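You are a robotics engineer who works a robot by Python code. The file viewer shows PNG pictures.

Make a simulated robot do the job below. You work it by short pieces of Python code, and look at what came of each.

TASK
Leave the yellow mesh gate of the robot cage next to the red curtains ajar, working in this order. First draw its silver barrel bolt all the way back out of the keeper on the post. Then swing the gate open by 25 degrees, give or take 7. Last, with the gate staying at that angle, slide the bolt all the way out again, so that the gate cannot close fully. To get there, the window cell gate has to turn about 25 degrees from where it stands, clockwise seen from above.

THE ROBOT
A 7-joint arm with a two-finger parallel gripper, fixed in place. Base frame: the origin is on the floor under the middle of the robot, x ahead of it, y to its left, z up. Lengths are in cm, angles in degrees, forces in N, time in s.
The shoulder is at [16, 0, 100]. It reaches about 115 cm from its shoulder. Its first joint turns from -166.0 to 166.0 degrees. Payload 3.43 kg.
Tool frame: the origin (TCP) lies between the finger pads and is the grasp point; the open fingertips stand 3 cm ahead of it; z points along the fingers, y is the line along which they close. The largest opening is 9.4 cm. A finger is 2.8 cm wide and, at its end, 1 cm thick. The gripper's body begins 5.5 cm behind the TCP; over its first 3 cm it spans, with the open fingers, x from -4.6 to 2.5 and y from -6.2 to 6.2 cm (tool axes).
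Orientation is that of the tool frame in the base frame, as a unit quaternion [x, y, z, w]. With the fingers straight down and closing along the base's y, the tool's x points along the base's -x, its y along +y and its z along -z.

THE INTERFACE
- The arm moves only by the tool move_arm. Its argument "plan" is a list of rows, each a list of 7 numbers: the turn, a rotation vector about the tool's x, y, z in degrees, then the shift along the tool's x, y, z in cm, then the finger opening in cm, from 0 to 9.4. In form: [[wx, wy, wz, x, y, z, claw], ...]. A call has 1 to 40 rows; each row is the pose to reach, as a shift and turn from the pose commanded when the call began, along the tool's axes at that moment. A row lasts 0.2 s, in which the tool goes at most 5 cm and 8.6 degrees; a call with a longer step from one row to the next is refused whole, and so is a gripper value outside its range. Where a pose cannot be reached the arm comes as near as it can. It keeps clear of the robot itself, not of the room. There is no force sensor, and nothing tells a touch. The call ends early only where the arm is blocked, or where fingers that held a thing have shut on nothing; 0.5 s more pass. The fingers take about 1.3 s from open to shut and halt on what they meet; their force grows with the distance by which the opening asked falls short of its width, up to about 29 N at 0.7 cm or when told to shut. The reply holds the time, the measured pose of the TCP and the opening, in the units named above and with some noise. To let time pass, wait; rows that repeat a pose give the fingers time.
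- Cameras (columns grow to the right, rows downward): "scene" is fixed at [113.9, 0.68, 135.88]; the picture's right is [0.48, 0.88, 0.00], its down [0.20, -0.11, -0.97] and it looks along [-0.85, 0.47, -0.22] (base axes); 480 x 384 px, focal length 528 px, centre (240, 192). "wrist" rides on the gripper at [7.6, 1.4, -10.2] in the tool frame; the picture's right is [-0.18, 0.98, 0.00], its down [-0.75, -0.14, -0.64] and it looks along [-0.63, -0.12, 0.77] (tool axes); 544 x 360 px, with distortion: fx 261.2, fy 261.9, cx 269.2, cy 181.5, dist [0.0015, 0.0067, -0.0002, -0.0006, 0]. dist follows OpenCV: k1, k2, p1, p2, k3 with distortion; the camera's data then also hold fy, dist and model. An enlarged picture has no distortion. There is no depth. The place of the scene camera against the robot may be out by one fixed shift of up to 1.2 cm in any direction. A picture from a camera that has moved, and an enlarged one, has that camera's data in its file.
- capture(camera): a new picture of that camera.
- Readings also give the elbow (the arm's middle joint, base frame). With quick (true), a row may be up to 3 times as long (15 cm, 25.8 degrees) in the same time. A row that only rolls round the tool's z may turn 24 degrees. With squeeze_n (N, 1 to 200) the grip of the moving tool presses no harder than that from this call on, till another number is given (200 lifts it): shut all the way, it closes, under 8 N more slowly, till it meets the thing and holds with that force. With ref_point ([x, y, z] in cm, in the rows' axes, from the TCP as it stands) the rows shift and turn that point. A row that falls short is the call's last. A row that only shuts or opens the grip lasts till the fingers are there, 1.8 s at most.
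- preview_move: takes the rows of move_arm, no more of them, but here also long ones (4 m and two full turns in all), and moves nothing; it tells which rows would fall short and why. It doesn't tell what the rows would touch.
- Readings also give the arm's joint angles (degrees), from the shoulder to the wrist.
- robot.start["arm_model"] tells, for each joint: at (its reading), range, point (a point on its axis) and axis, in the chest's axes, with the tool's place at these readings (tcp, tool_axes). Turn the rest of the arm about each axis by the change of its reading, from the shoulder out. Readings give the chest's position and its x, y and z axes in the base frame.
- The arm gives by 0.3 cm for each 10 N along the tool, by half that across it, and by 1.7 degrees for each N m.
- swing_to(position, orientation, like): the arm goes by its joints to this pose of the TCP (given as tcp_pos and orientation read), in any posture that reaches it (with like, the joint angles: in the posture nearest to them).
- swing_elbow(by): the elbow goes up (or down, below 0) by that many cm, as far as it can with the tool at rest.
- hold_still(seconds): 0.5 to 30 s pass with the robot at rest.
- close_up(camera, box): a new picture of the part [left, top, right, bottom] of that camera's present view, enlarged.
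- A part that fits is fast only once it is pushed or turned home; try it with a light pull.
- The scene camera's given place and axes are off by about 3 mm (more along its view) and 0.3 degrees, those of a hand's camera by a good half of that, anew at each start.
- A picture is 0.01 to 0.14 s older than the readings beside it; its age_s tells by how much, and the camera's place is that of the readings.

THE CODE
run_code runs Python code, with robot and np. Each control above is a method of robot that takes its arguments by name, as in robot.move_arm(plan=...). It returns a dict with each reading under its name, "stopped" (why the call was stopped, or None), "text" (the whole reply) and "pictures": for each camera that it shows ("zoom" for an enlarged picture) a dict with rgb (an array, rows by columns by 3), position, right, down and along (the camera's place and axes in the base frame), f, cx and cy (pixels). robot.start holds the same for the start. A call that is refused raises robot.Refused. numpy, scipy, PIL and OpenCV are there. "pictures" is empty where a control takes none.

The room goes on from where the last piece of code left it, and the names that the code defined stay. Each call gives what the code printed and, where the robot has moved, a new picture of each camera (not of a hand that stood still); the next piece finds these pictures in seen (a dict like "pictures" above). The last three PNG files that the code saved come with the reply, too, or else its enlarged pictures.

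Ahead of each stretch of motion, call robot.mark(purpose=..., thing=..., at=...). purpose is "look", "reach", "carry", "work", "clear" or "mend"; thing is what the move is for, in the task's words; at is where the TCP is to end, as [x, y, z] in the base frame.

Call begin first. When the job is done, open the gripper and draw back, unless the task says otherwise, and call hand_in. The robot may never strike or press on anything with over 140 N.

Request:
begin()

```text
The code runs in /workdir/runs/start0.
time: 0.0
tcp_pos: [-15.71, 47.96, 128.13]
orientation: [0.0, 1.0, 0.0, 0.0]
grip_width: 9.4
joint angles: [-122.7, 10.3, 1.0, 84.5, -0.2, 85.2, 123.7]
elbow: [9.13, 11.11, 148.53]
chest position: [15.93, -0.04, 99.9]
chest axes: [[1.0, 0.0, -0.0001], [0.0, 1.0, -0.0001], [0.0001, 0.0001, 1.0]]
at 0 s; pictures: scene, wrist
```

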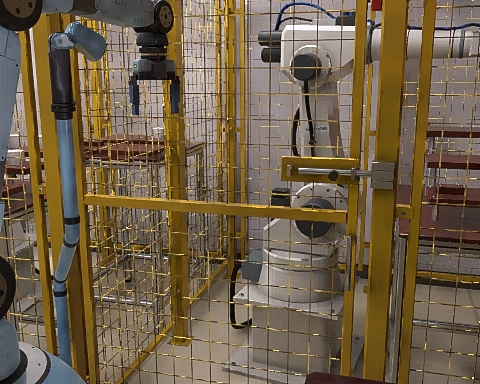

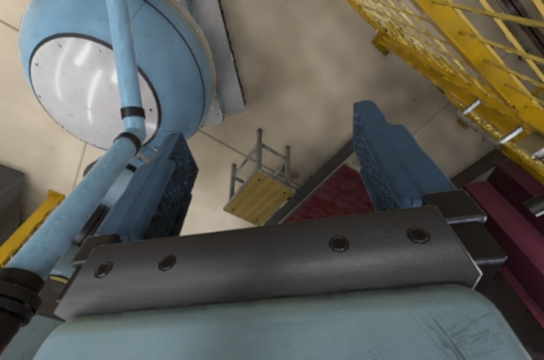

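```python
from PIL import Image
import json
s=robot.start
for k,v in s.items():
    if k!='pictures': print(k, v)
for k,p in s['pictures'].items():
    print(k,{a:b for a,b in p.items() if a!='rgb'})
def sv(p,name,scale=1):
    im=Image.fromarray(np.asarray(p['rgb']).astype(np.uint8))
    if scale!=1: im=im.resize((int(im.width*scale),int(im.height*scale)),Image.LANCZOS)
    im.save(name)
sv(s['pictures']['scene'],'a.png',2.5)
r=robot.close_up(camera='scene',box=[270,125,410,225])
z1=r['pictures']['zoom'];print({a:b for a,b in z1.items() if a!='rgb'}, z1['rgb'].shape)
sv(z1,'b.png',2)
sv(s['pictures']['wrist'],'c.png',2)
```

```text
stopped None
text time: 0.0
tcp_pos: [-15.71, 47.96, 128.13]
orientation: [0.0, 1.0, 0.0, 0.0]
grip_width: 9.4
joint angles: [-122.7, 10.3, 1.0, 84.5, -0.2, 85.2, 123.7]
elbow: [9.13, 11.11, 148.53]
chest position: [15.93, -0.04, 99.9]
chest axes: [[1.0, 0.0, -0.0001], [0.0, 1.0, -0.0001], [0.0001, 0.0001, 1.0]]
time 0.0
tcp_pos [-15.71, 47.96, 128.13]
orientation [0.0, 1.0, 0.0, 0.0]
grip_width 9.4
joint angles [-122.7, 10.3, 1.0, 84.5, -0.2, 85.2, 123.7]
elbow [9.13, 11.11, 148.53]
chest position [15.93, -0.04, 99.9]
chest axes [[1.0, 0.0, -0.0001], [0.0, 1.0, -0.0001], [0.0001, 0.0001, 1.0]]
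arm_model {'at': [-122.69, 10.29, 0.98, 84.54, -0.18, 85.17, 123.66], 'range': [[-164.0, 164.0], [-84.0, 118.0], [-147.0, 147.0], [2.0, 147.0], [-164.0, 164.0], [-115.0, 115.0], [-172.0, 172.0]], 'point': [[-0.01, 0.0, -15.85], [-0.01, -0.01, 0.15], [-1.46, 2.24, 14.85], [-7.16, 10.99, 48.4], [-15.16, 23.03, 51.48], [-31.75, 47.94, 48.95], [-31.75, 47.94, 41.95]], 'axis': [[0.0001, 0.0001, -1.0], [-0.8417, -0.54, -0.0001], [-0.0966, 0.1503, 0.9839], [-0.8325, -0.5541, 0.0029], [-0.5523, 0.8294, -0.0843], [-0.8323, -0.5543, -0.0002], [0.0002, 0.0001, -1.0]], 'slides': [False, False, False, False, False, False, False], 'tcp': [-31.75, 47.94, 28.45], 'tool_axes': [[-1.0, 0.0, -0.0002], [0.0, 1.0, 0.0001], [0.0002, 0.0001, -1.0]]}
scene {'position': array([113.9 ,   0.68, 135.88]), 'right': array([0.4829, 0.8757, 0.    ]), 'down': array([ 0.1956, -0.1079, -0.9747]), 'along': array([-0.8535,  0.4707, -0.2234]), 'f': 527.5, 'cx': 240.0, 'cy': 192.0, 'age_s': 0.035}
wrist {'position': array([-23.31,  49.39, 138.25]), 'right': array([0.1837, 0.983 , 0.0014]), 'down': array([ 0.7543, -0.1419,  0.641 ]), 'along': array([ 0.6303, -0.1167, -0.7675]), 'f': 261.2, 'cx': 269.2, 'cy': 181.5, 'fy': 261.9, 'dist': array([ 0.0015,  0.0067, -0.0002, -0.0006,  0.    ]), 'model': 'radial', 'age_s': 0.02}
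{'position': array([113.9 ,   0.68, 135.88]), 'right': array([0.4829, 0.8757, 0.    ]), 'down': array([ 0.1956, -0.1079, -0.9747]), 'along': array([-0.8535,  0.4707, -0.2234]), 'f': 1808.6, 'cx': -102.9, 'cy': 250.3, 'age_s': 0.035} (384, 480, 3)
at 0 s; pictures: a.png, b.png, c.png
```

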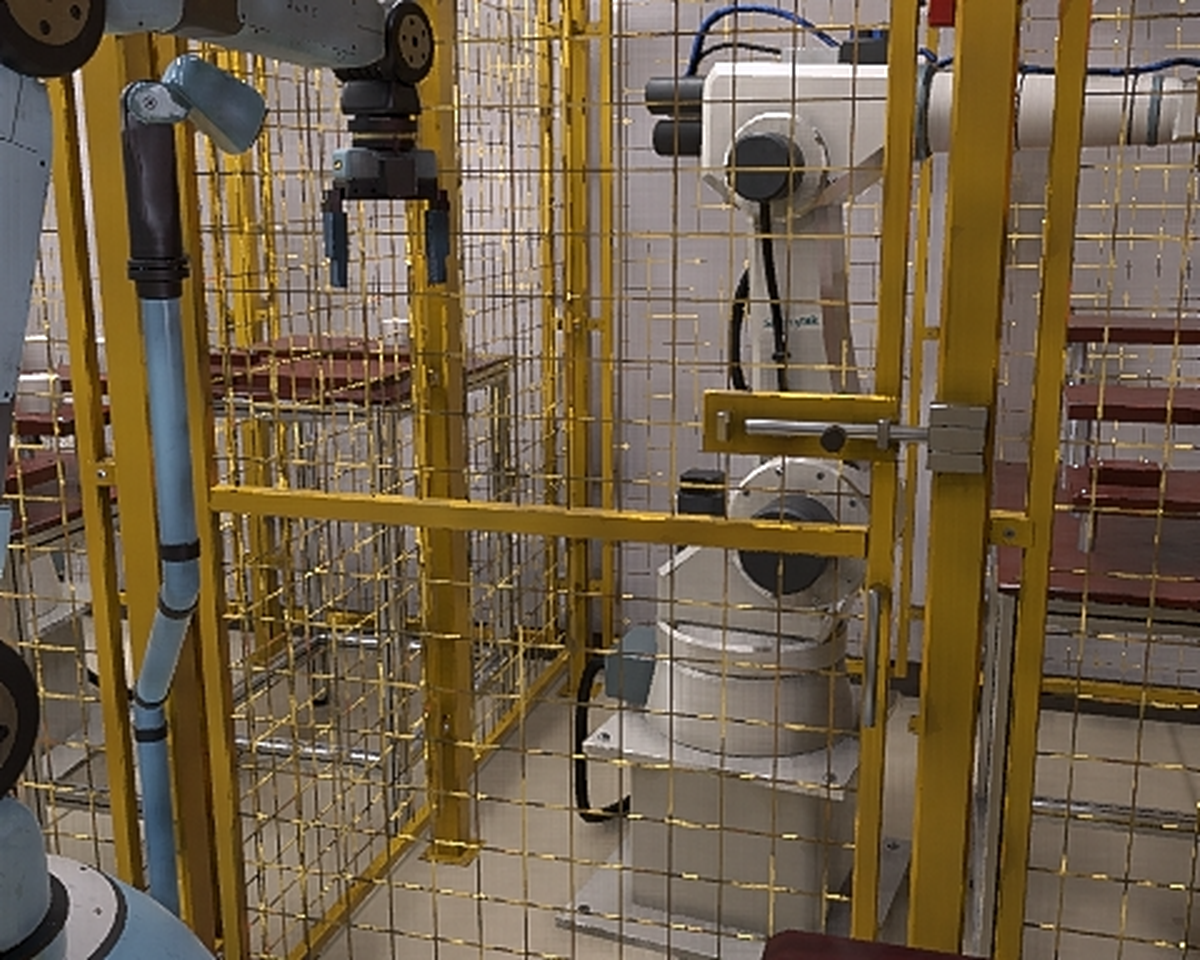

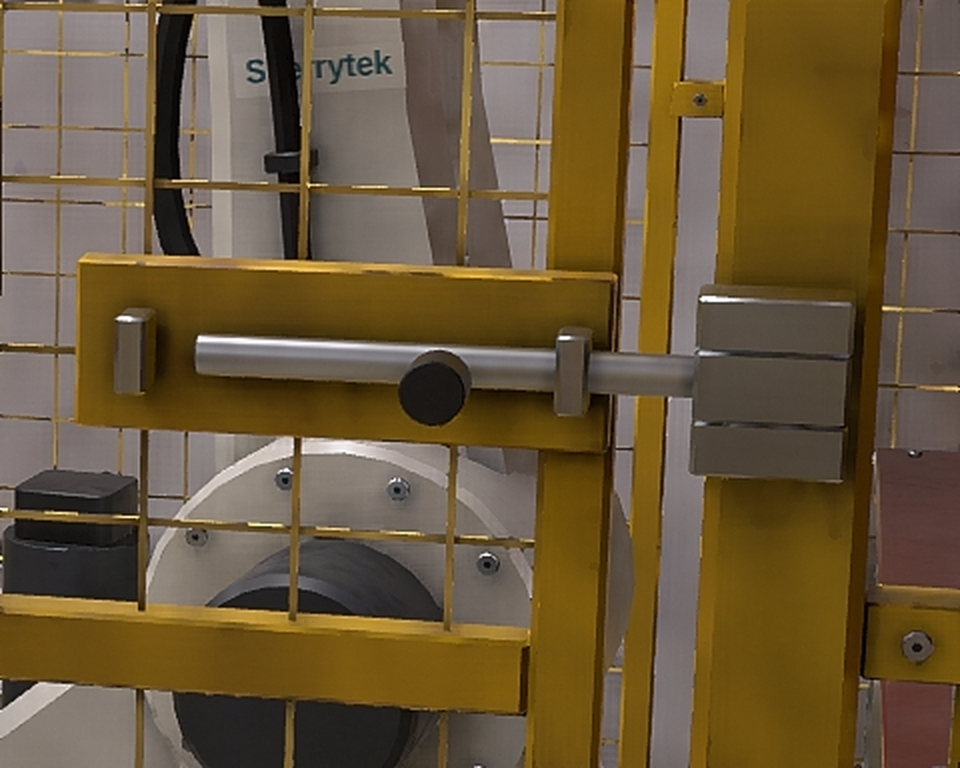

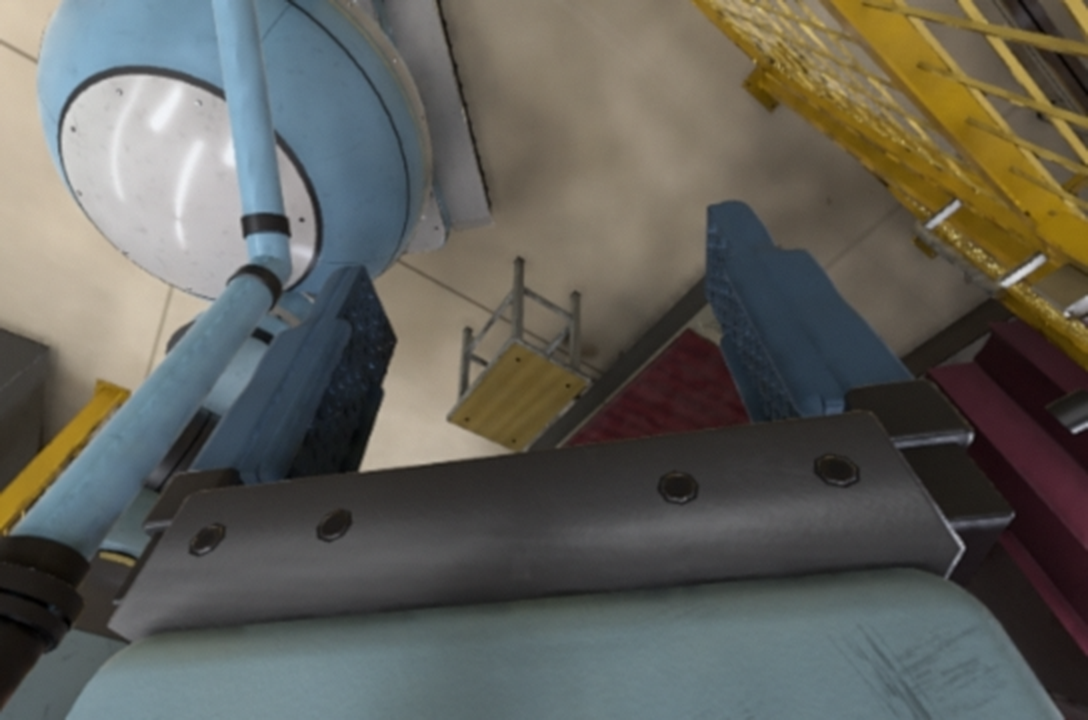

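```python
def cu(cam,box,name=None,scale=2):
    r=robot.close_up(camera=cam,box=box)
    z=r['pictures']['zoom']
    if name: sv(z,name,scale)
    return z
z2=cu('wrist',[400,50,544,230],'a.png')
z3=cu('scene',[0,0,200,200],'b.png')
z4=cu('scene',[0,184,200,384],'c.png')
for z in (z2,z3,z4): print({a:b for a,b in z.items() if a!='rgb'}, z['rgb'].shape)
```

```text
{'position': array([-23.31,  49.39, 138.25]), 'right': array([0.1837, 0.983 , 0.0014]), 'down': array([ 0.7543, -0.1419,  0.641 ]), 'along': array([ 0.6303, -0.1167, -0.7675]), 'f': 522.3, 'cx': -6.3, 'cy': 261.6, 'age_s': 0.02} (358, 544, 3)
{'position': array([113.9 ,   0.68, 135.88]), 'right': array([0.4829, 0.8757, 0.    ]), 'down': array([ 0.1956, -0.1079, -0.9747]), 'along': array([-0.8535,  0.4707, -0.2234]), 'f': 1012.8, 'cx': 460.8, 'cy': 368.6, 'age_s': 0.035} (384, 480, 3)
{'position': array([113.9 ,   0.68, 135.88]), 'right': array([0.4829, 0.8757, 0.    ]), 'down': array([ 0.1956, -0.1079, -0.9747]), 'along': array([-0.8535,  0.4707, -0.2234]), 'f': 1012.8, 'cx': 460.8, 'cy': 15.4, 'age_s': 0.035} (384, 480, 3)
at 0 s; pictures: a.png, b.png, c.png
```

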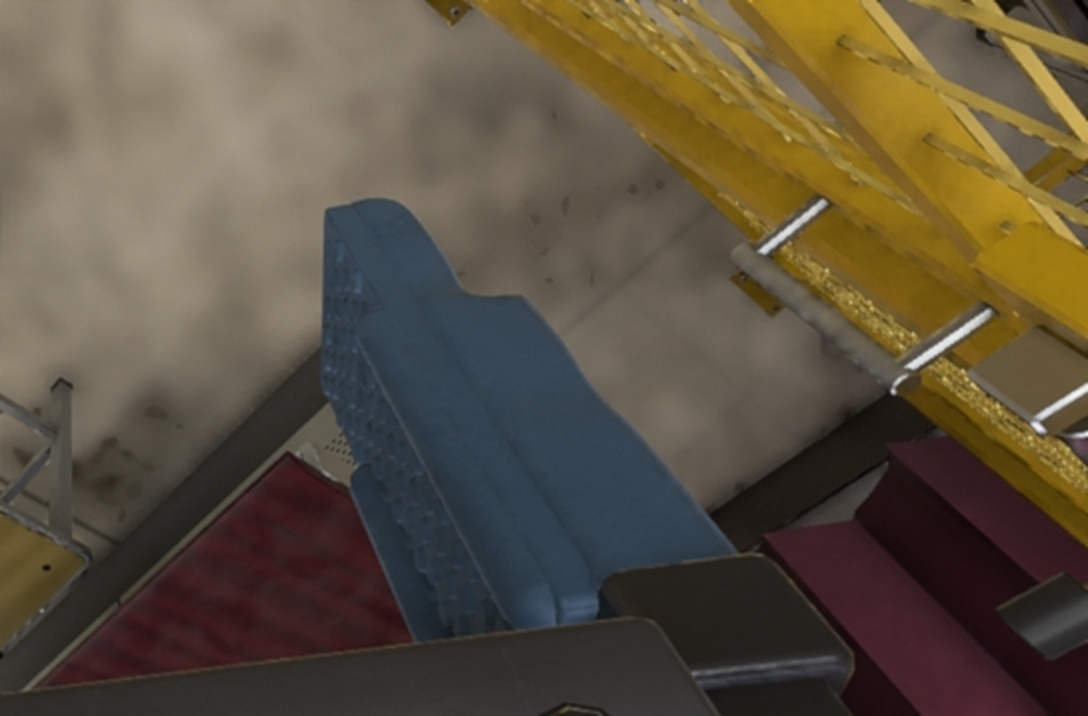

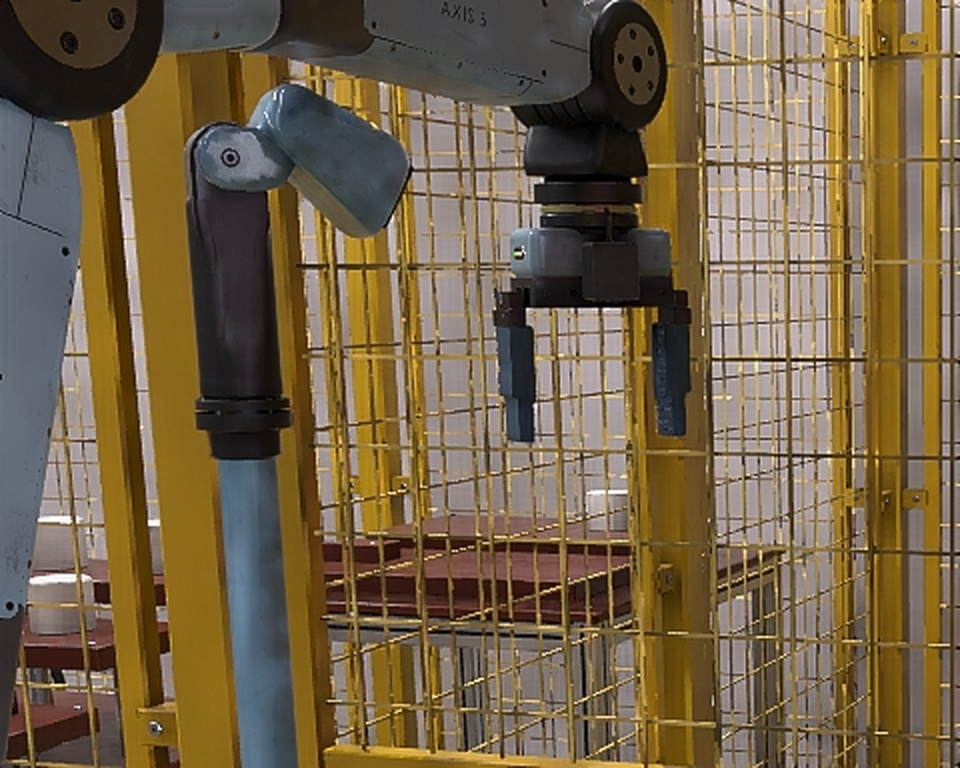

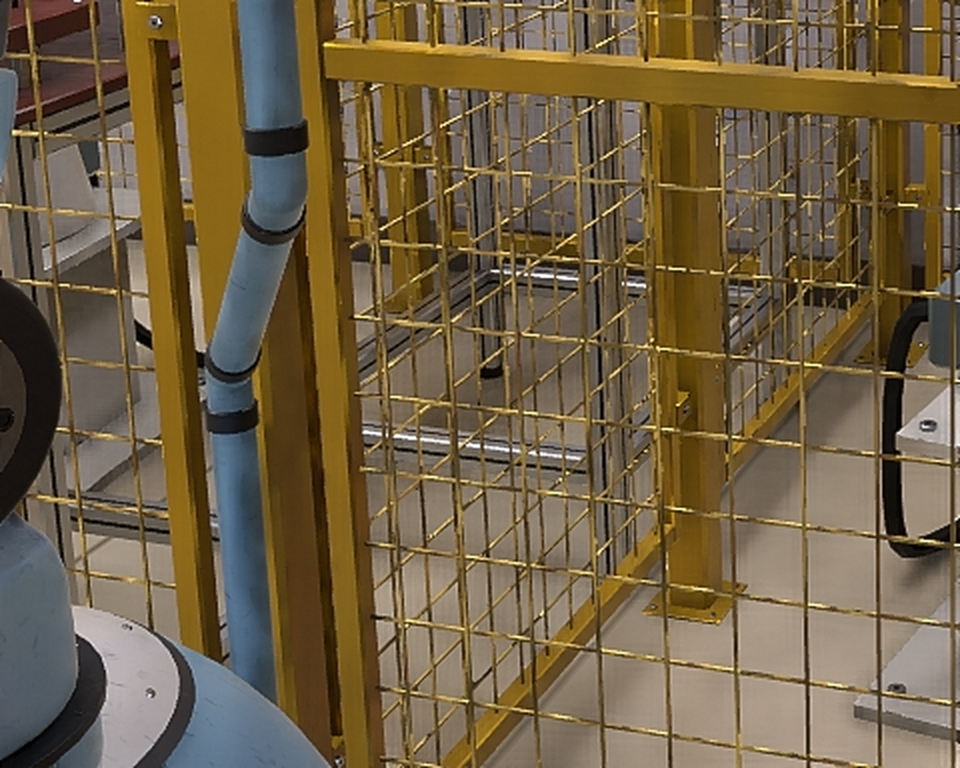

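```python
z5=cu('scene',[300,222,400,302],'a.png')
z6=cu('scene',[315,145,395,209],'b.png')
z7=cu('wrist',[444,160,544,226],'c.png')
for z in (z5,z6,z7): print({a:b for a,b in z.items() if a!='rgb'}, z['rgb'].shape)
def ray(p,u,v,scale=1):
    u=u/scale; v=v/scale
    fy=p.get('fy',p['f'])
    d=p['along']+p['right']*(u-p['cx'])/p['f']+p['down']*(v-p['cy'])/fy
    return np.array(p['position'],float), d/np.linalg.norm(d)
def tri(*rays):
    A=np.zeros((3,3));b=np.zeros(3)
    for o,d in rays:
        M=np.eye(3)-np.outer(d,d);A+=M;b+=M@o
    x=np.linalg.solve(A,b)
    return x,[round(float(np.linalg.norm(np.cross(x-o,d))),2) for o,d in rays]
def proj(p,X,scale=1):
    d=np.array(X,float)-p['position']; z=d@p['along']
    fy=p.get('fy',p['f'])
    return np.array([p['cx']+p['f']*(d@p['right'])/z,p['cy']+fy*(d@p['down'])/z])*scale
np.set_printoptions(precision=2,suppress=True)
```

```text
{'position': array([113.9 ,   0.68, 135.88]), 'right': array([0.4829, 0.8757, 0.    ]), 'down': array([ 0.1956, -0.1079, -0.9747]), 'along': array([-0.8535,  0.4707, -0.2234]), 'f': 2532.1, 'cx': -288.0, 'cy': -144.0, 'age_s': 0.035} (384, 480, 3)
{'position': array([113.9 ,   0.68, 135.88]), 'right': array([0.4829, 0.8757, 0.    ]), 'down': array([ 0.1956, -0.1079, -0.9747]), 'along': array([-0.8535,  0.4707, -0.2234]), 'f': 3165.1, 'cx': -450.0, 'cy': 282.0, 'age_s': 0.035} (384, 480, 3)
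{'position': array([-23.31,  49.39, 138.25]), 'right': array([0.1837, 0.983 , 0.0014]), 'down': array([ 0.7543, -0.1419,  0.641 ]), 'along': array([ 0.6303, -0.1167, -0.7675]), 'f': 1424.9, 'cx': -948.1, 'cy': 116.5, 'age_s': 0.02} (358, 544, 3)
at 0 s; pictures: a.png, b.png, c.png
```

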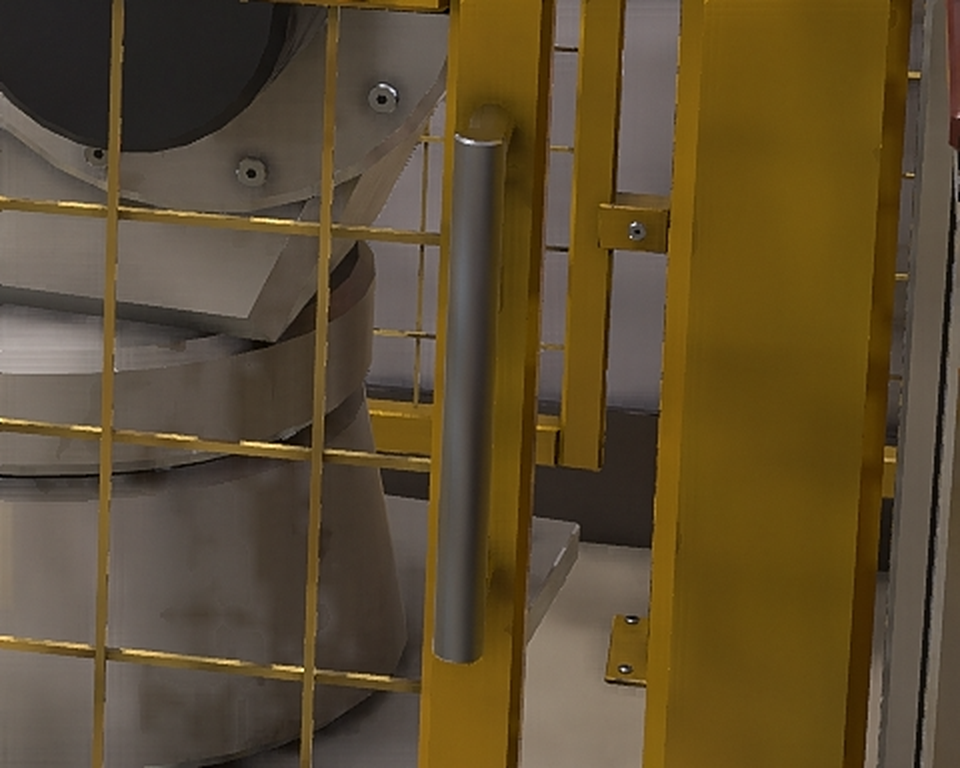

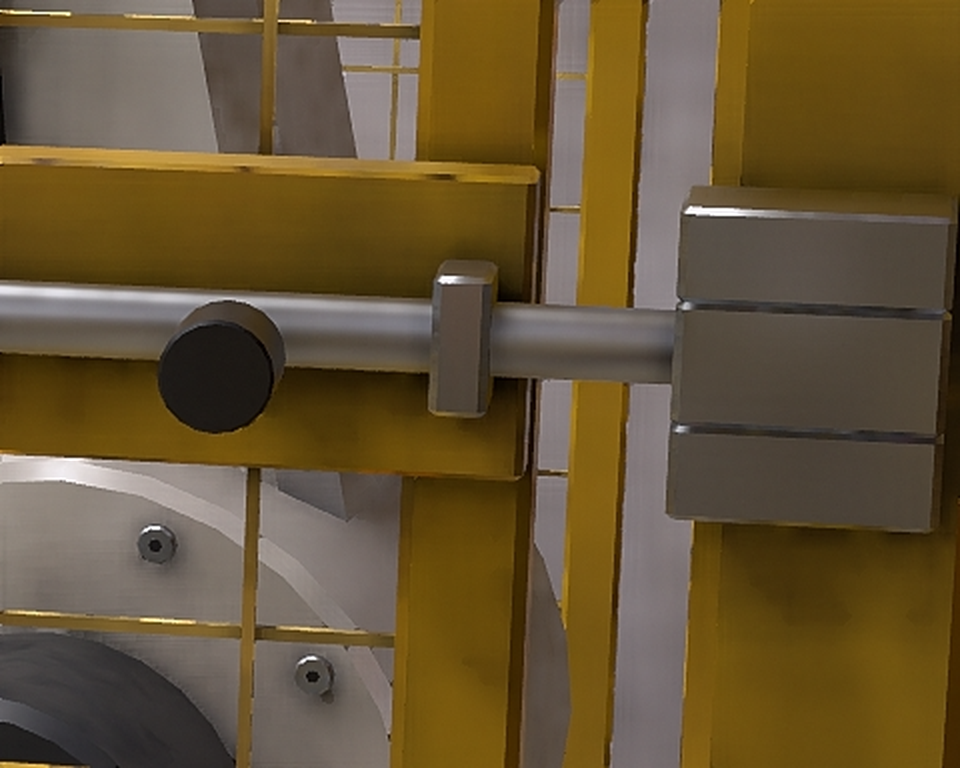

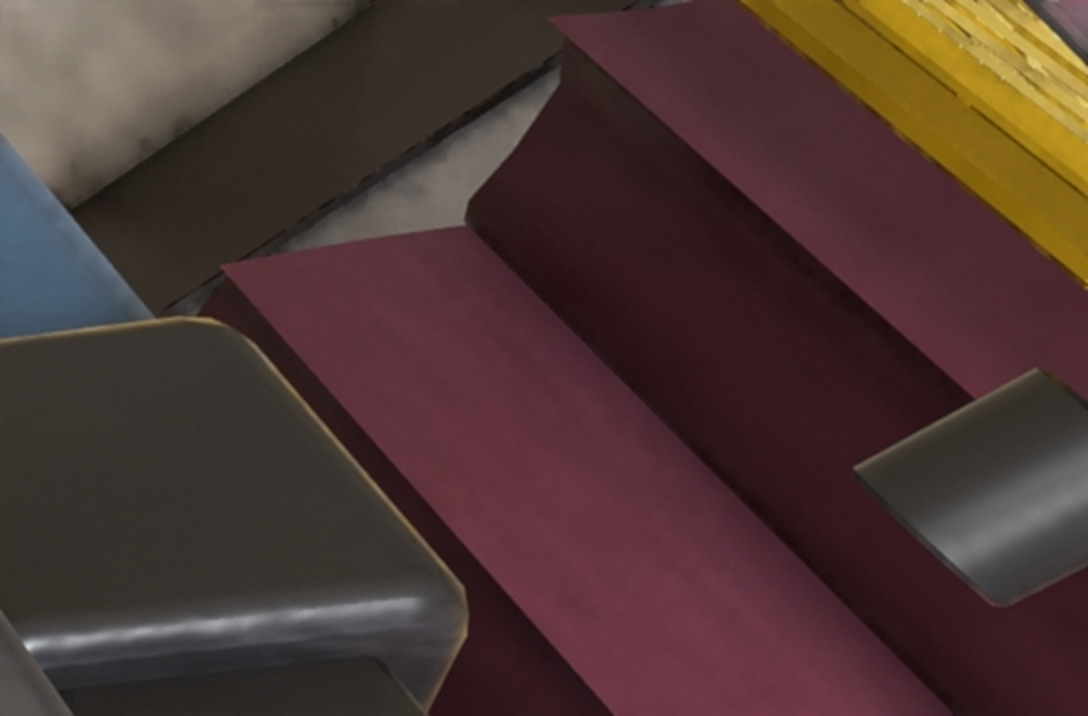

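```python
K=tri(ray(z6,216,377,2),ray(z7,927,537,2));print('knob front',K)
Ht=tri(ray(z5,479,138,2),ray(z2,903,381,2));print('handle top',Ht)
Hb=tri(ray(z5,457,658,2),ray(z2,741,254,2));print('handle bot',Hb)
# gate direction from horizontal lines
S=s['pictures']['scene']
def hz(p,u,v,z,scale=1):
    o,d=ray(p,u,v,scale); return o+d*(z-o[2])/d[2]
a=hz(z4,325,44,100,2); b=hz(z1,525,643,100,2); c=hz(z1,0,615,100,2); print(a,b,c,np.degrees(np.arctan2(*(b-a)[1::-1])))
a=hz(z4,326,78,100,2); b=hz(z1,523,714,100,2); c=hz(z1,0,680,100,2); print(a,b,c,np.degrees(np.arctan2(*(b-a)[1::-1])))
print('standoff top', tri(ray(z5,495,120,2),ray(z2,990,312,2)))
print('standoff bot', tri(ray(z5,490,600,2),ray(z2,826,202,2)))
```

```text
knob front (array([ 12.39,  83.06, 110.36]), [0.01, 0.01])
handle top (array([12.58, 89.24, 93.83]), [0.06, 0.06])
handle bot (array([12.82, 89.32, 78.9 ]), [0.13, 0.13])
[-41.4  33.8 100. ] [ 11.34  88.86 100.  ] [ -1.81  73.66 100.  ] 46.233071054779685
[-30.57  31.4  100.  ] [ 18.78  82.53 100.  ] [  6.11  68.7  100.  ] 46.015269358726684
standoff top (array([ 9.63, 92.45, 93.11]), [0.04, 0.04])
standoff bot (array([10.06, 93.04, 78.99]), [0.33, 0.33])
at 0 s; pictures: none, as the robot has not moved
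```

```python
z8=cu('scene',[50,320,130,384],'a.png')
z9=cu('scene',[20,0,100,64],'b.png')
z10=cu('scene',[30,170,110,234],'c.png')
for z in (z8,z9,z10): print({a:b for a,b in z.items() if a in('f','cx','cy')})
```

```text
{'f': 3165.1, 'cx': 1140.0, 'cy': -768.0}
{'f': 3165.1, 'cx': 1320.0, 'cy': 1152.0}
{'f': 3165.1, 'cx': 1260.0, 'cy': 132.0}
at 0 s; pictures: a.png, b.png, c.png
```

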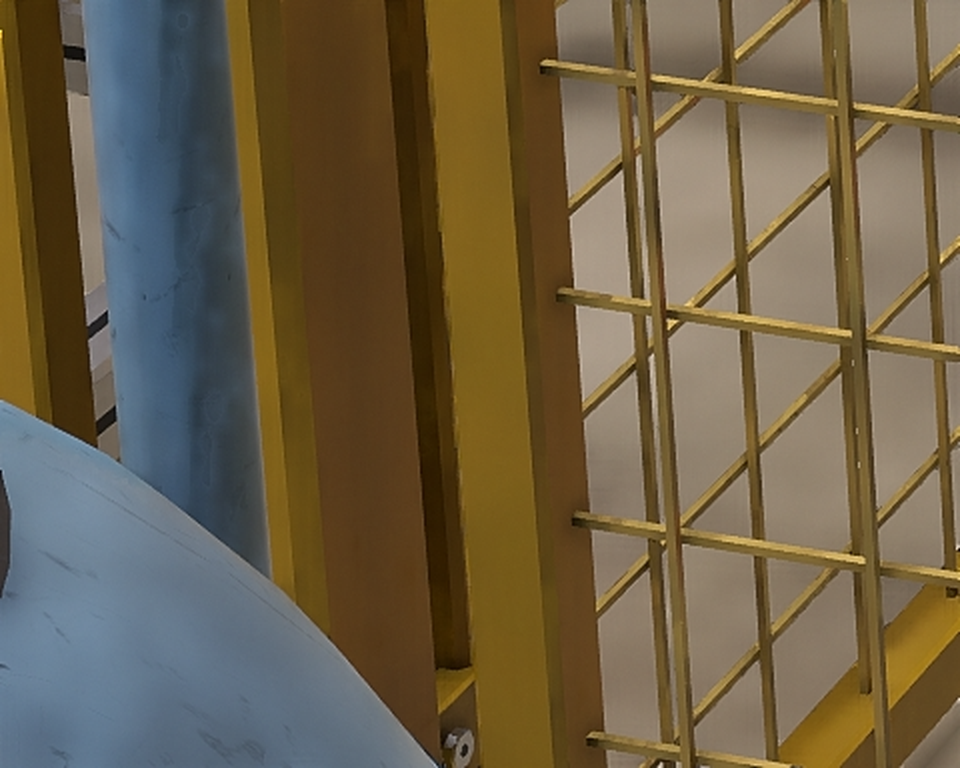

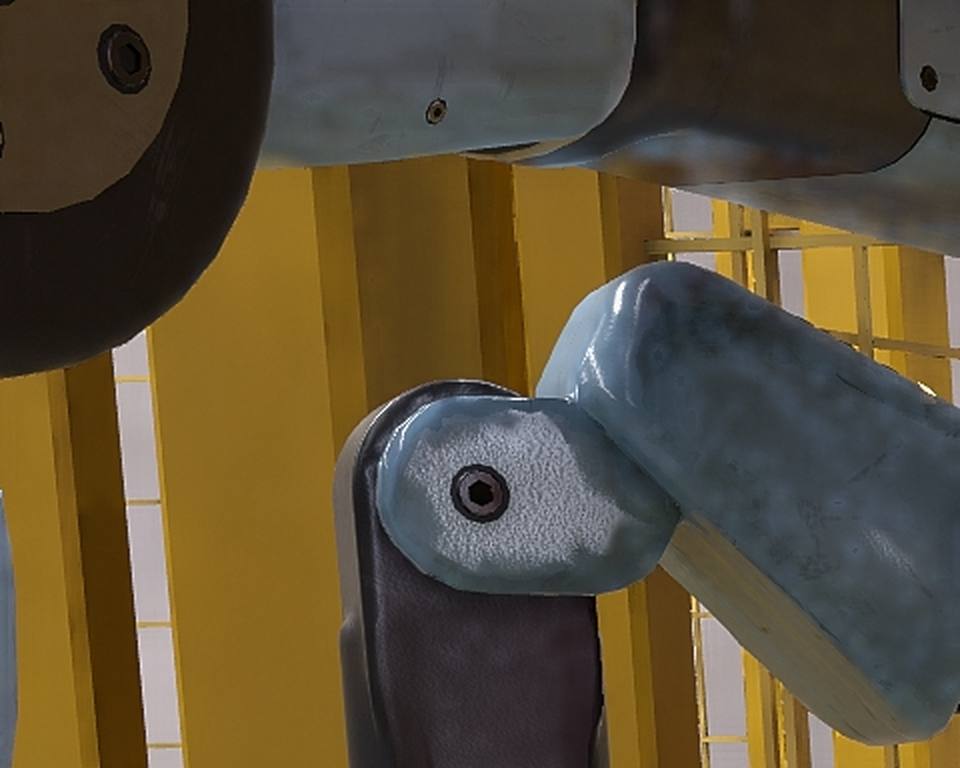

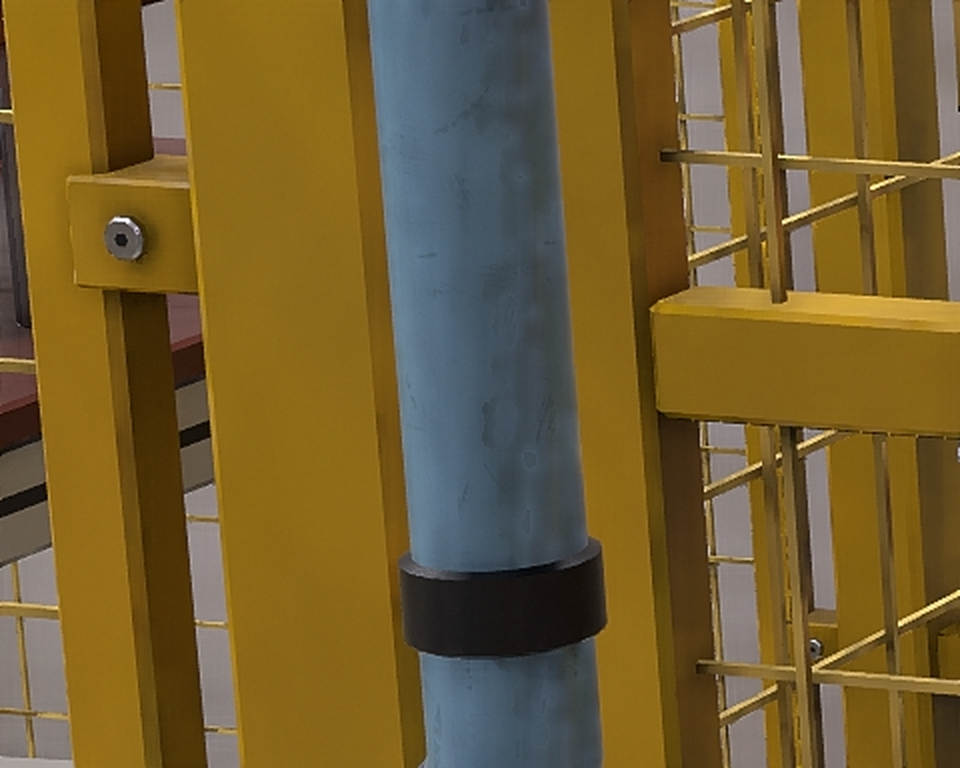

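```python
from scipy.spatial.transform import Rotation as R, Slerp
ang0=46.1
def UN(a):
    a=np.radians(a); return np.array([np.cos(a),np.sin(a),0]),np.array([np.sin(a),-np.cos(a),0])
U,N=UN(ang0); O=np.array([9.63,92.45,0])
def onpl(p,u,v,off,scale=2):
    o,d=ray(p,u,v,scale); t=(off-(o-O)@N)/(d@N); X=o+t*d
    return X
def g(X): return np.array([(X-O)@U,(X-O)@N,X[2]])
print('knob',g(K[0]),'handle',g(Ht[0]),g(Hb[0]))
for nm,p,u,v,off in [('stileL left',z8,452,384,0),('stileL right',z8,528,384,0),('stileL chamfer',z8,546,384,-.4),('wire',z8,560,296,-1.5),('stileL back',z8,580,384,-3),
   ('postL l',z9,160,450,1.5),('postL r',z9,325,300,1.5),('postL r2',z9,360,300,1),('postL back',z9,478,300,-4),
   ('bar top L',z10,655,312,0),('bar bot L',z10,658,412,0),('bar top R',z1,525,645,0),('bar bot R',z1,523,712,0),
   ('stileR l',z6,400,550,0),('stileR r',z6,533,550,-.4),('postR l',z6,692,600,1),('postR r',z5,893,400,1),
   ('plate L',z1,79,262,1),('plate R',z6,537,182,1),('plate Rb',z6,522,477,1),
   ('guideL l',z1,115,355,4),('guideL r',z1,143,355,4),('rod end',z1,197,355,3),('guideR l',z6,433,340,4),('guideR r',z6,492,340,4),('keeper l',z6,677,350,5),('keeper r',z6,945,370,5)]:
    X=onpl(p,u,v,off);print(nm,X,g(X))
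print('tcp',g(np.array(s['tcp_pos'])),'cam',g(s['pictures']['wrist']['position']))
print('keeper corner bot',tri(ray(z6,668,516,2),ray(z2,970,372,2)), g(tri(ray(z6,668,516,2),ray(z2,970,372,2))[0]))
```

```text
knob [ -4.85   8.5  110.36] handle [-0.27  4.35 93.83] [-0.05  4.47 78.9 ]
stileL left [-47.83  32.74  45.97] [-82.86   0.    45.97]
stileL right [-46.2   34.43  46.32] [-80.52   0.    46.32]
stileL chamfer [-46.28  34.93  46.14] [-80.21  -0.4   46.14]
wire [-47.12  35.64  48.18] [-80.28  -1.5   48.18]
stileL back [-48.53  36.34  44.62] [-80.76  -3.    44.62]
postL l [-53.31  24.88 145.32] [-92.33   1.5  145.32]
postL r [-49.95  28.38 148.66] [-87.48   1.5  148.66]
postL r2 [-49.88  29.16 148.69] [-86.87   1.   148.69]
postL back [-53.54  32.57 149.08] [-86.95  -4.   149.08]
bar top L [-45.91  34.74  98.79] [-80.1    0.    98.79]
bar bot L [-45.98  34.66  96.16] [-80.21  -0.    96.16]
bar top R [ 8.52 91.3  98.93] [-1.6   0.   98.93]
bar bot R [ 8.55 91.33 96.22] [-1.56  0.   96.22]
stileR l [  8.65  91.43 105.03] [ -1.41   0.   105.03]
stileR r [ 10.33  93.76 105.11] [  1.43  -0.4  105.11]
postR l [ 13.74  95.28 104.51] [  4.88   1.   104.51]
postR r [18.06 99.76 86.23] [11.11  1.   86.23]
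plate L [ -3.03  77.86 113.42] [-19.29   1.   113.42]
plate R [ 11.15  92.59 113.5 ] [  1.16   1.   113.5 ]
plate Rb [ 11.16  92.59 107.02] [  1.16   1.   107.02]
guideL l [  0.53  77.23 110.37] [-17.28   4.   110.37]
guideL r [  1.28  78.01 110.43] [-16.19   4.   110.43]
rod end [  1.9   80.09 110.34] [-14.27   3.   110.34]
guideR l [ 12.02  89.16 110.51] [ -0.72   4.   110.51]
guideR r [ 12.86  90.04 110.57] [  0.51   4.   110.57]
keeper l [ 16.23  92.1  110.74] [  4.33   5.   110.74]
keeper r [ 19.97  95.98 110.59] [  9.71   5.   110.59]
tcp [-49.63  12.59 128.13] cam [-53.87   6.12 138.25]
keeper corner bot (array([ 11.35,  91.94, 101.83]), [5.69, 5.69]) [  0.83   1.59 101.83]
at 0 s; pictures: none, as the robot has not moved
```

```python
def G(u,n,z): return O+U*u+N*n+np.array([0,0,z])
def Rtool(a,pitch=0):
    u,n=UN(a); p=np.radians(pitch)
    z=-n*np.cos(p)-np.array([0,0,1])*np.sin(p); y=u; x=np.cross(y,z)
    return R.from_matrix(np.c_[x,y,z])
cmd=[np.array(s['tcp_pos']),R.from_quat(s['orientation'])]
def rows(poses,base=None):
    p0,R0=base or cmd
    return [[*map(float,np.degrees((R0.inv()*Rr).as_rotvec())),*map(float,R0.inv().apply(p-p0)),float(c)] for p,Rr,c in poses]
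def steps(poses):
    ps=[(cmd[0],cmd[1],0)]+poses
    return max(np.linalg.norm(b[0]-a[0]) for a,b in zip(ps,ps[1:])),max(np.degrees((a[1].inv()*b[1]).magnitude()) for a,b in zip(ps,ps[1:]))
def ease(n,a=0.25):
    t=np.arange(1,n+1)/n; v=1/(1-a)
    return np.where(t<a,v*t*t/(2*a),np.where(t>1-a,1-v*(1-t)**2/(2*a),v*(t-a/2)))
def approach(pitch,n=20):
    R1=Rtool(ang0,pitch); grasp=G(-4.85,8.0,110.36); p1=grasp-R1.apply([0,0,9.])
    p0=cmd[0]; c1=p0+N*8+U*12; c2=p1-R1.apply([0,0,7.])-U*6+np.array([0,0,2])
    sl=Slerp([0,1],R.concatenate([cmd[1],R1]))
    return [((1-t)**3*p0+3*t*(1-t)**2*c1+3*t*t*(1-t)*c2+t**3*p1,sl(min(t,1)),9.4+(5.5-9.4)*t) for t in ease(n)],grasp,R1
Hh=G(-83.5,-1.0,0)
def swing(p,Rr,d,H):
    Z=R.from_euler('z',-d,degrees=True); return H+Z.apply(p-H),Z*Rr
for pitch in (0,15):
    P,grasp,R1=approach(pitch)
    print(steps(P))
    Q=P+[(grasp,R1,5.5),(grasp-U*6,R1,5.5)]+[(*swing(grasp-U*6,R1,d,Hh),5.5) for d in (5,10,15,20,25)]+[(*swing(grasp,R1,25,Hh),5.5),(*swing(grasp+N*10,R1,25,Hh),5.5)]
    print(Q[-2][0],Q[-1][0])
    print(robot.preview_move(plan=rows(Q))['text'])
```

```text
(np.float64(4.009693229180271), np.float64(6.535460089178231))
[ 27.63  52.89 110.36] [ 31.23  43.57 110.36]
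would fall short: row 29 (row 29: joint 4 at its end (1 is at the shoulder); short by 1.3 cm and 0.0 degrees; no clear posture reaches the last pose from here; it does with the tool turned by [0.0, 0.0, 15.0] degrees about the base axes)
(np.float64(3.8815046718707413), np.float64(5.682861709206811))
[ 27.63  52.89 110.36] [ 31.23  43.57 110.36]
every row is in reach
at 0 s; pictures: scene, wrist
```

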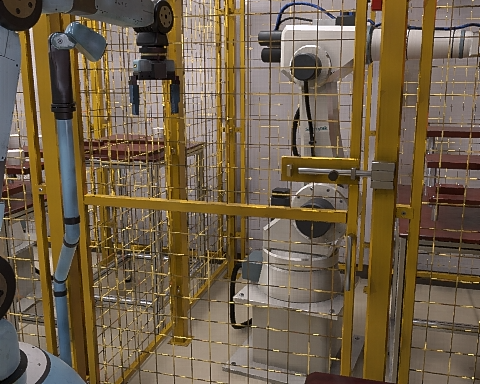

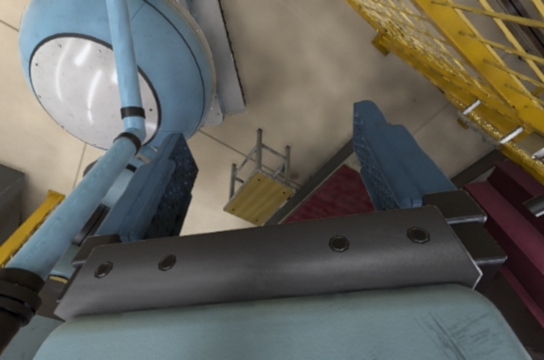

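```python
PITCH=12
P,grasp,R1=approach(PITCH,18)
pts=np.array([[10,4,-10],[10,-2,-10],[10,4,-14],[0,6.2,3],[0,-6.2,3],[2.5,7,-5.5],[-4.6,7,-5.5]])
print([round(min(g(p+Rr.apply(q))[1] for q in pts),1) for p,Rr,c in [(cmd[0],cmd[1],0)]+P], steps(P))
Q=P+[(grasp,R1,5.5),(grasp-U*6,R1,5.5)]+[(*swing(grasp-U*6,R1,d,Hh),5.5) for d in (5,10,15,20,25)]+[(*swing(grasp,R1,25,Hh),5.5),(*swing(grasp+N*10+[0,0,3],R1,25,Hh),5.5)]
pv=robot.preview_move(plan=rows(Q))['text'];print(pv)
log=[]
def go(poses,**kw):
    r=robot.move_arm(plan=rows(poses),**kw)
    cmd[0],cmd[1]=poses[-1][0].copy(),poses[-1][1]
    log.append(r)
    print(r['text'],'\nstopped:',r['stopped'])
    print('cmd',cmd[0],'err',np.array(r['tcp_pos'])-cmd[0],'rot err',np.degrees((cmd[1].inv()*R.from_quat(r['orientation'])).as_rotvec()))
    return r
clear=min(min(g(p+Rr.apply(q))[1] for q in pts) for p,Rr,c in P)
if 'every row' in pv and clear>2:
    robot.mark(purpose='reach',thing='knob of the silver barrel bolt',at=P[-1][0].tolist())
    r=go(P)
```

```text
[np.float64(2.6), np.float64(2.9), np.float64(3.7), np.float64(5.1), np.float64(7.1), np.float64(9.5), np.float64(11.8), np.float64(14.1), np.float64(15.5), np.float64(16.1), np.float64(16.5), np.float64(16.7), np.float64(16.6), np.float64(16.3), np.float64(15.7), np.float64(15.0), np.float64(14.4), np.float64(14.0), np.float64(13.9)] (np.float64(4.334905313850376), np.float64(6.5005220667238))
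every row is in reach
time: 4.7
tcp_pos: [18.55, 77.2, 112.33]
orientation: [0.29, 0.72, 0.235, -0.585]
grip_width: 5.59
joint angles: [-80.3, 30.0, -7.0, 99.0, 100.8, 63.0, 52.4]
elbow: [21.62, 28.15, 141.06]
joints allow a turn about the tool's z of: [120.0, -220.0]
chest position: [15.96, -0.04, 99.9]
chest axes: [[1.0, 0.0, -0.0004], [0.0, 1.0, -0.0001], [0.0004, 0.0001, 1.0]] 
stopped: None
cmd [ 18.37  77.3  112.23] err [ 0.18 -0.1   0.1 ] rot err [0.07 0.17 0.04]
at 5 s; pictures: scene, wrist
```

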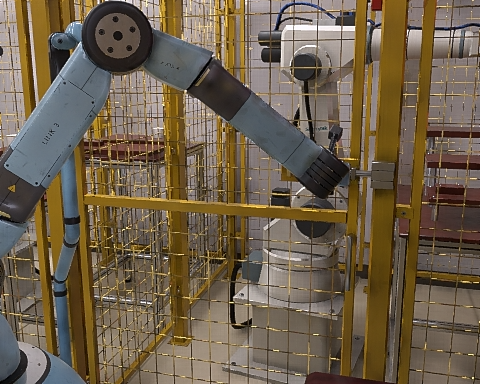

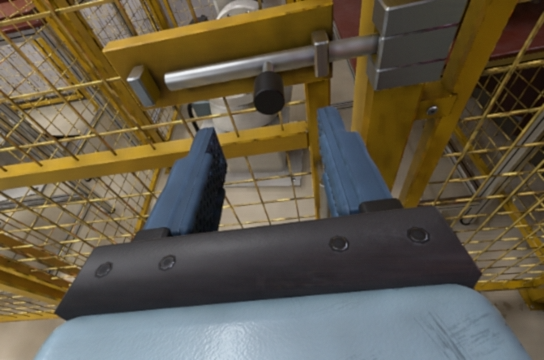

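```python
w0=seen['wrist']
w1=cu('wrist',[220,10,400,129],'a.png')
w2=cu('wrist',[90,10,270,129],'b.png')
w3=cu('wrist',[0,0,544,360],'c.png')
for z in (w1,w2,w3): print({a:b for a,b in z.items() if a!='rgb'})
print(proj(w1,K[0],2))
```

```text
{'position': array([ 25.65,  72.42, 121.87]), 'right': array([ 0.71,  0.68, -0.18]), 'down': array([ 0.47, -0.65, -0.61]), 'along': array([-0.53,  0.34, -0.78]), 'f': 789.7, 'cx': 148.6, 'cy': 516.1, 'age_s': 0.027}
{'position': array([ 25.65,  72.42, 121.87]), 'right': array([ 0.71,  0.68, -0.18]), 'down': array([ 0.47, -0.65, -0.61]), 'along': array([-0.53,  0.34, -0.78]), 'f': 790.3, 'cx': 540.5, 'cy': 516.2, 'age_s': 0.027}
{'position': array([ 25.65,  72.42, 121.87]), 'right': array([ 0.71,  0.68, -0.18]), 'down': array([ 0.47, -0.65, -0.61]), 'along': array([-0.53,  0.34, -0.78]), 'f': 261.4, 'cx': 268.8, 'cy': 180.5, 'age_s': 0.027}
[293.27 542.18]
at 5 s; pictures: a.png, b.png, c.png
```

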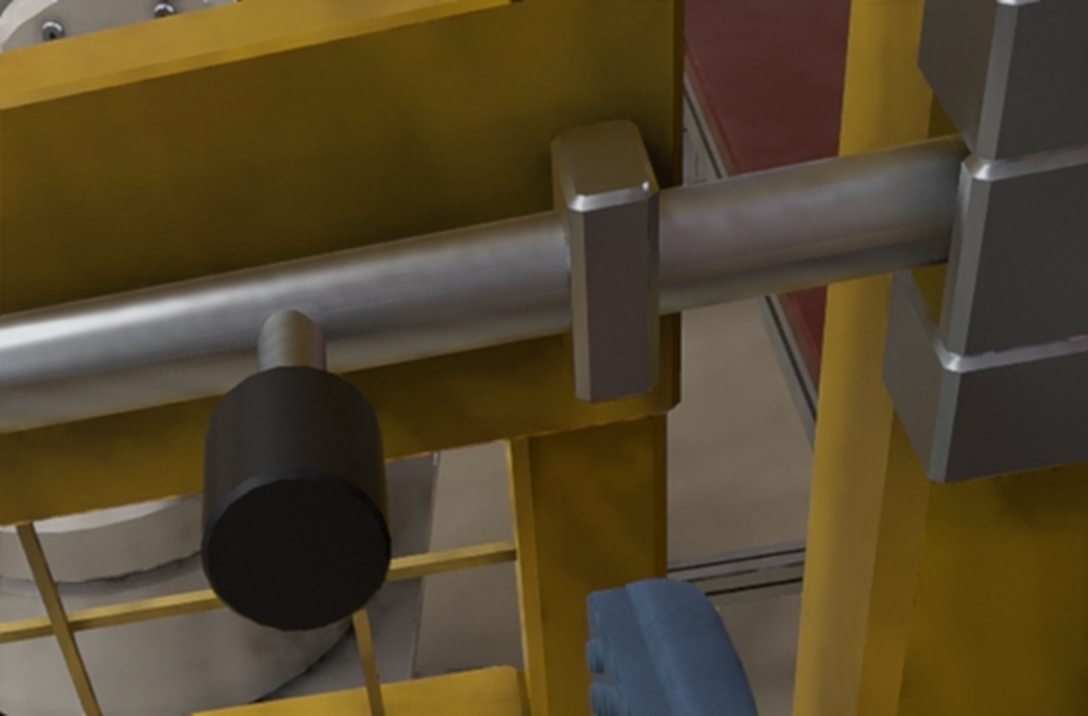

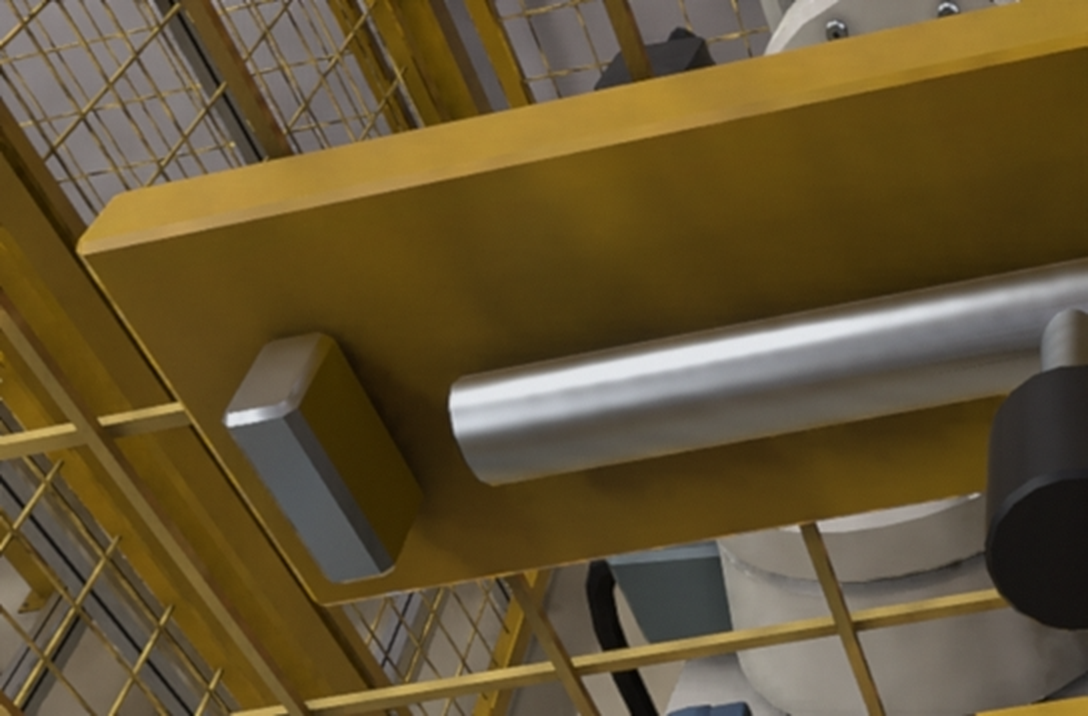

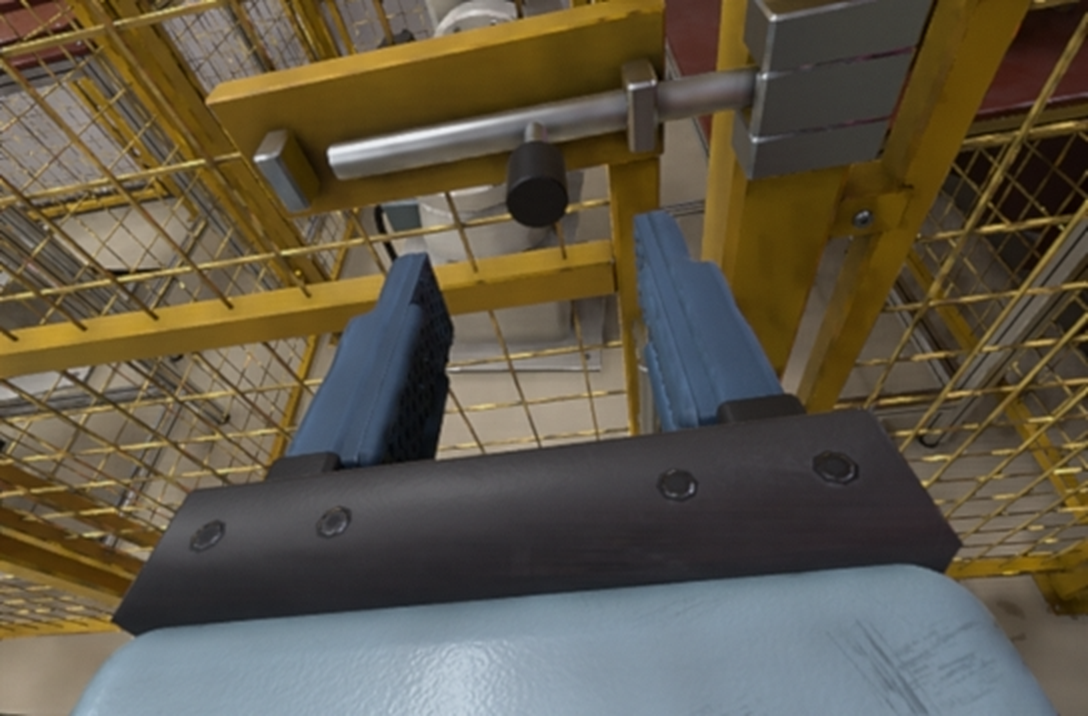

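```python
def T(nm,*rs):
    X,e=tri(*rs);print(nm,X,g(X),e);return X
K2=T('knob all',ray(z6,216,377,2),ray(z7,927,537,2),ray(w1,296,552,2))
K3=T('knob wrist only',ray(z7,927,537,2),ray(w1,296,552,2))
T('guide top front',ray(z6,463,281,2),ray(w1,612,200,2))
T('guide bot front',ray(z6,458,414,2),ray(w1,618,397,2))
T('keeper bot left',ray(z6,670,517,2),ray(w1,938,480,2))
T('keeper seam',ray(z6,681,303,2),ray(w1,980,163,2))
T('plate TL',ray(z1,79,262,2),ray(w2,80,248,2))
T('plate BL',ray(z1,77,424,2),ray(w2,322,604,2))
T('plate BR',ray(z6,522,478,2),ray(w1,675,410,2))
T('guideL top',ray(z1,129,319,2),ray(w2,258,413,2))
T('rod end',ray(z1,199,353,2),ray(w2,474,432,2))
T('bar top R',ray(z1,525,645,2),ray(w3,612,262,2))
T('bar bot R',ray(z1,523,712,2),ray(w3,614,292,2))
print('knob back top',g(hz(w1,292,367,K2[2]+1.15,2)),'front top',g(hz(w1,294,473,K2[2]+1.15,2)),'rod axis',g(hz(w1,290,327,K2[2],2)),g(hz(w1,900,208,K2[2],2)),g(hz(w2,520,424,K2[2],2)))
```

```text
knob all [ 12.42  83.05 110.32] [ -4.84   8.53 110.32] [0.05, 0.04, 0.07]
knob wrist only [ 12.43  83.06 110.28] [ -4.82   8.53 110.28] [0.05, 0.05]
guide top front [ 12.74  89.19 111.86] [ -0.19   4.5  111.86] [0.07, 0.07]
guide bot front [ 12.67  89.31 108.99] [ -0.16   4.37 108.99] [0.06, 0.06]
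keeper bot left [ 16.29  92.05 107.15] [  4.33   5.07 107.15] [0.06, 0.06]
keeper seam [ 16.2   92.09 111.66] [  4.3    4.99 111.66] [0.09, 0.09]
plate TL [ -3.11  77.93 113.36] [-19.29   0.89 113.36] [0.05, 0.05]
plate BL [ -2.89  77.86 106.93] [-19.19   1.1  106.93] [0.07, 0.07]
plate BR [ 11.87  91.84 107.17] [  1.12   2.04 107.17] [0.1, 0.1]
guideL top [  0.34  78.03 111.59] [-16.83   3.31 111.59] [0.1, 0.1]
rod end [  1.71  80.37 110.31] [-14.2    2.66 110.31] [0.07, 0.07]
bar top R [ 8.35 91.35 98.87] [-1.68 -0.16 98.87] [0.07, 0.07]
bar bot R [ 8.32 91.37 96.14] [-1.68 -0.19 96.14] [0.12, 0.12]
knob back top [ -4.59   6.42 111.47] front top [ -4.65   8.78 111.47] rod axis [ -4.72   3.21 110.32] [  3.87   3.26 110.32] [-13.32   2.84 110.32]
at 5 s; pictures: none, as the robot has not moved
```

```python
import cv2
from scipy.ndimage import map_coordinates, gaussian_filter
def edge(p,a,b,scale=2,w=4,n=40):
    im=gaussian_filter(np.asarray(p['rgb']).astype(float),(0.7,0.7,0))
    a=np.array(a,float)/scale;b=np.array(b,float)/scale
    t=(b-a)/np.linalg.norm(b-a);nn=np.array([-t[1],t[0]]);ss=np.arange(-w,w+.01,.1);out=[]
    for k in np.linspace(0,1,n):
        c=a+(b-a)*k;q=c+ss[:,None]*nn
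        v=np.stack([map_coordinates(im[...,i],[q[:,1]-.5,q[:,0]-.5],order=3,mode='nearest') for i in range(3)],1)
        gr=np.linalg.norm(np.gradient(v,axis=0),axis=1);out.append((k,ss[np.argmax(gr)]))
    out=np.array(out);best=None
    for i in range(n):
        for j in range(i+5,n):
            c=np.polyfit(out[[i,j],0],out[[i,j],1],1);m=abs(np.polyval(c,out[:,0])-out[:,1])<.5
            if best is None or m.sum()>best.sum():best=m
    c=np.polyfit(out[best,0],out[best,1],1)
    return a+nn*np.polyval(c,0),b+nn*np.polyval(c,1),int(best.sum())
def hdir(p,a,b,**k):
    A,B,n=edge(p,a,b,**k)
    nn=np.cross(ray(p,*A)[1],ray(p,*B)[1]);d=np.cross(nn,[0,0,1])
    return round(np.degrees(np.arctan2(d[1],d[0]))%180,2),A*2,B*2,n
print('plate bottom',hdir(w2,(340,603),(980,497)))
print('plate top back',hdir(w2,(130,191),(1000,8)))
print('rod top',hdir(w2,(480,372),(1080,259)))
print('rod top w1',hdir(w1,(10,314),(545,211)))
print('bar bottom',hdir(w3,(10,377),(610,294),w=3))
print('bar top',hdir(w3,(10,338),(600,240),w=3))
print('plate top',hdir(w3,(225,80),(560,9),w=3))
print('scene bar',hdir(z1,(10,681),(520,714),w=3),hdir(z4,(335,79),(950,123),w=3))
```

```text
plate bottom (np.float64(44.24), array([339.61, 600.62]), array([979.36, 493.15]), 34)
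plate top back (np.float64(44.42), array([129.91, 190.57]), array([999.45,   5.4 ]), 39)
rod top (np.float64(44.6), array([480.14, 372.75]), array([1079.89,  258.42]), 40)
rod top w1 (np.float64(44.58), array([  9.9 , 313.48]), array([545.11, 211.57]), 40)
bar bottom (np.float64(44.73), array([ 10.12, 377.83]), array([610.  , 293.98]), 25)
bar top (np.float64(44.68), array([  8.88, 331.24]), array([600.11, 240.66]), 33)
plate top (np.float64(44.35), array([225.4,  81.9]), array([560.36,  10.7 ]), 37)
scene bar (np.float64(46.54), array([ 10.07, 679.97]), array([519.9 , 715.48]), 32) (np.float64(45.39), array([335.02,  78.7 ]), array([949.85, 125.08]), 24)
at 5 s; pictures: none, as the robot has not moved
```

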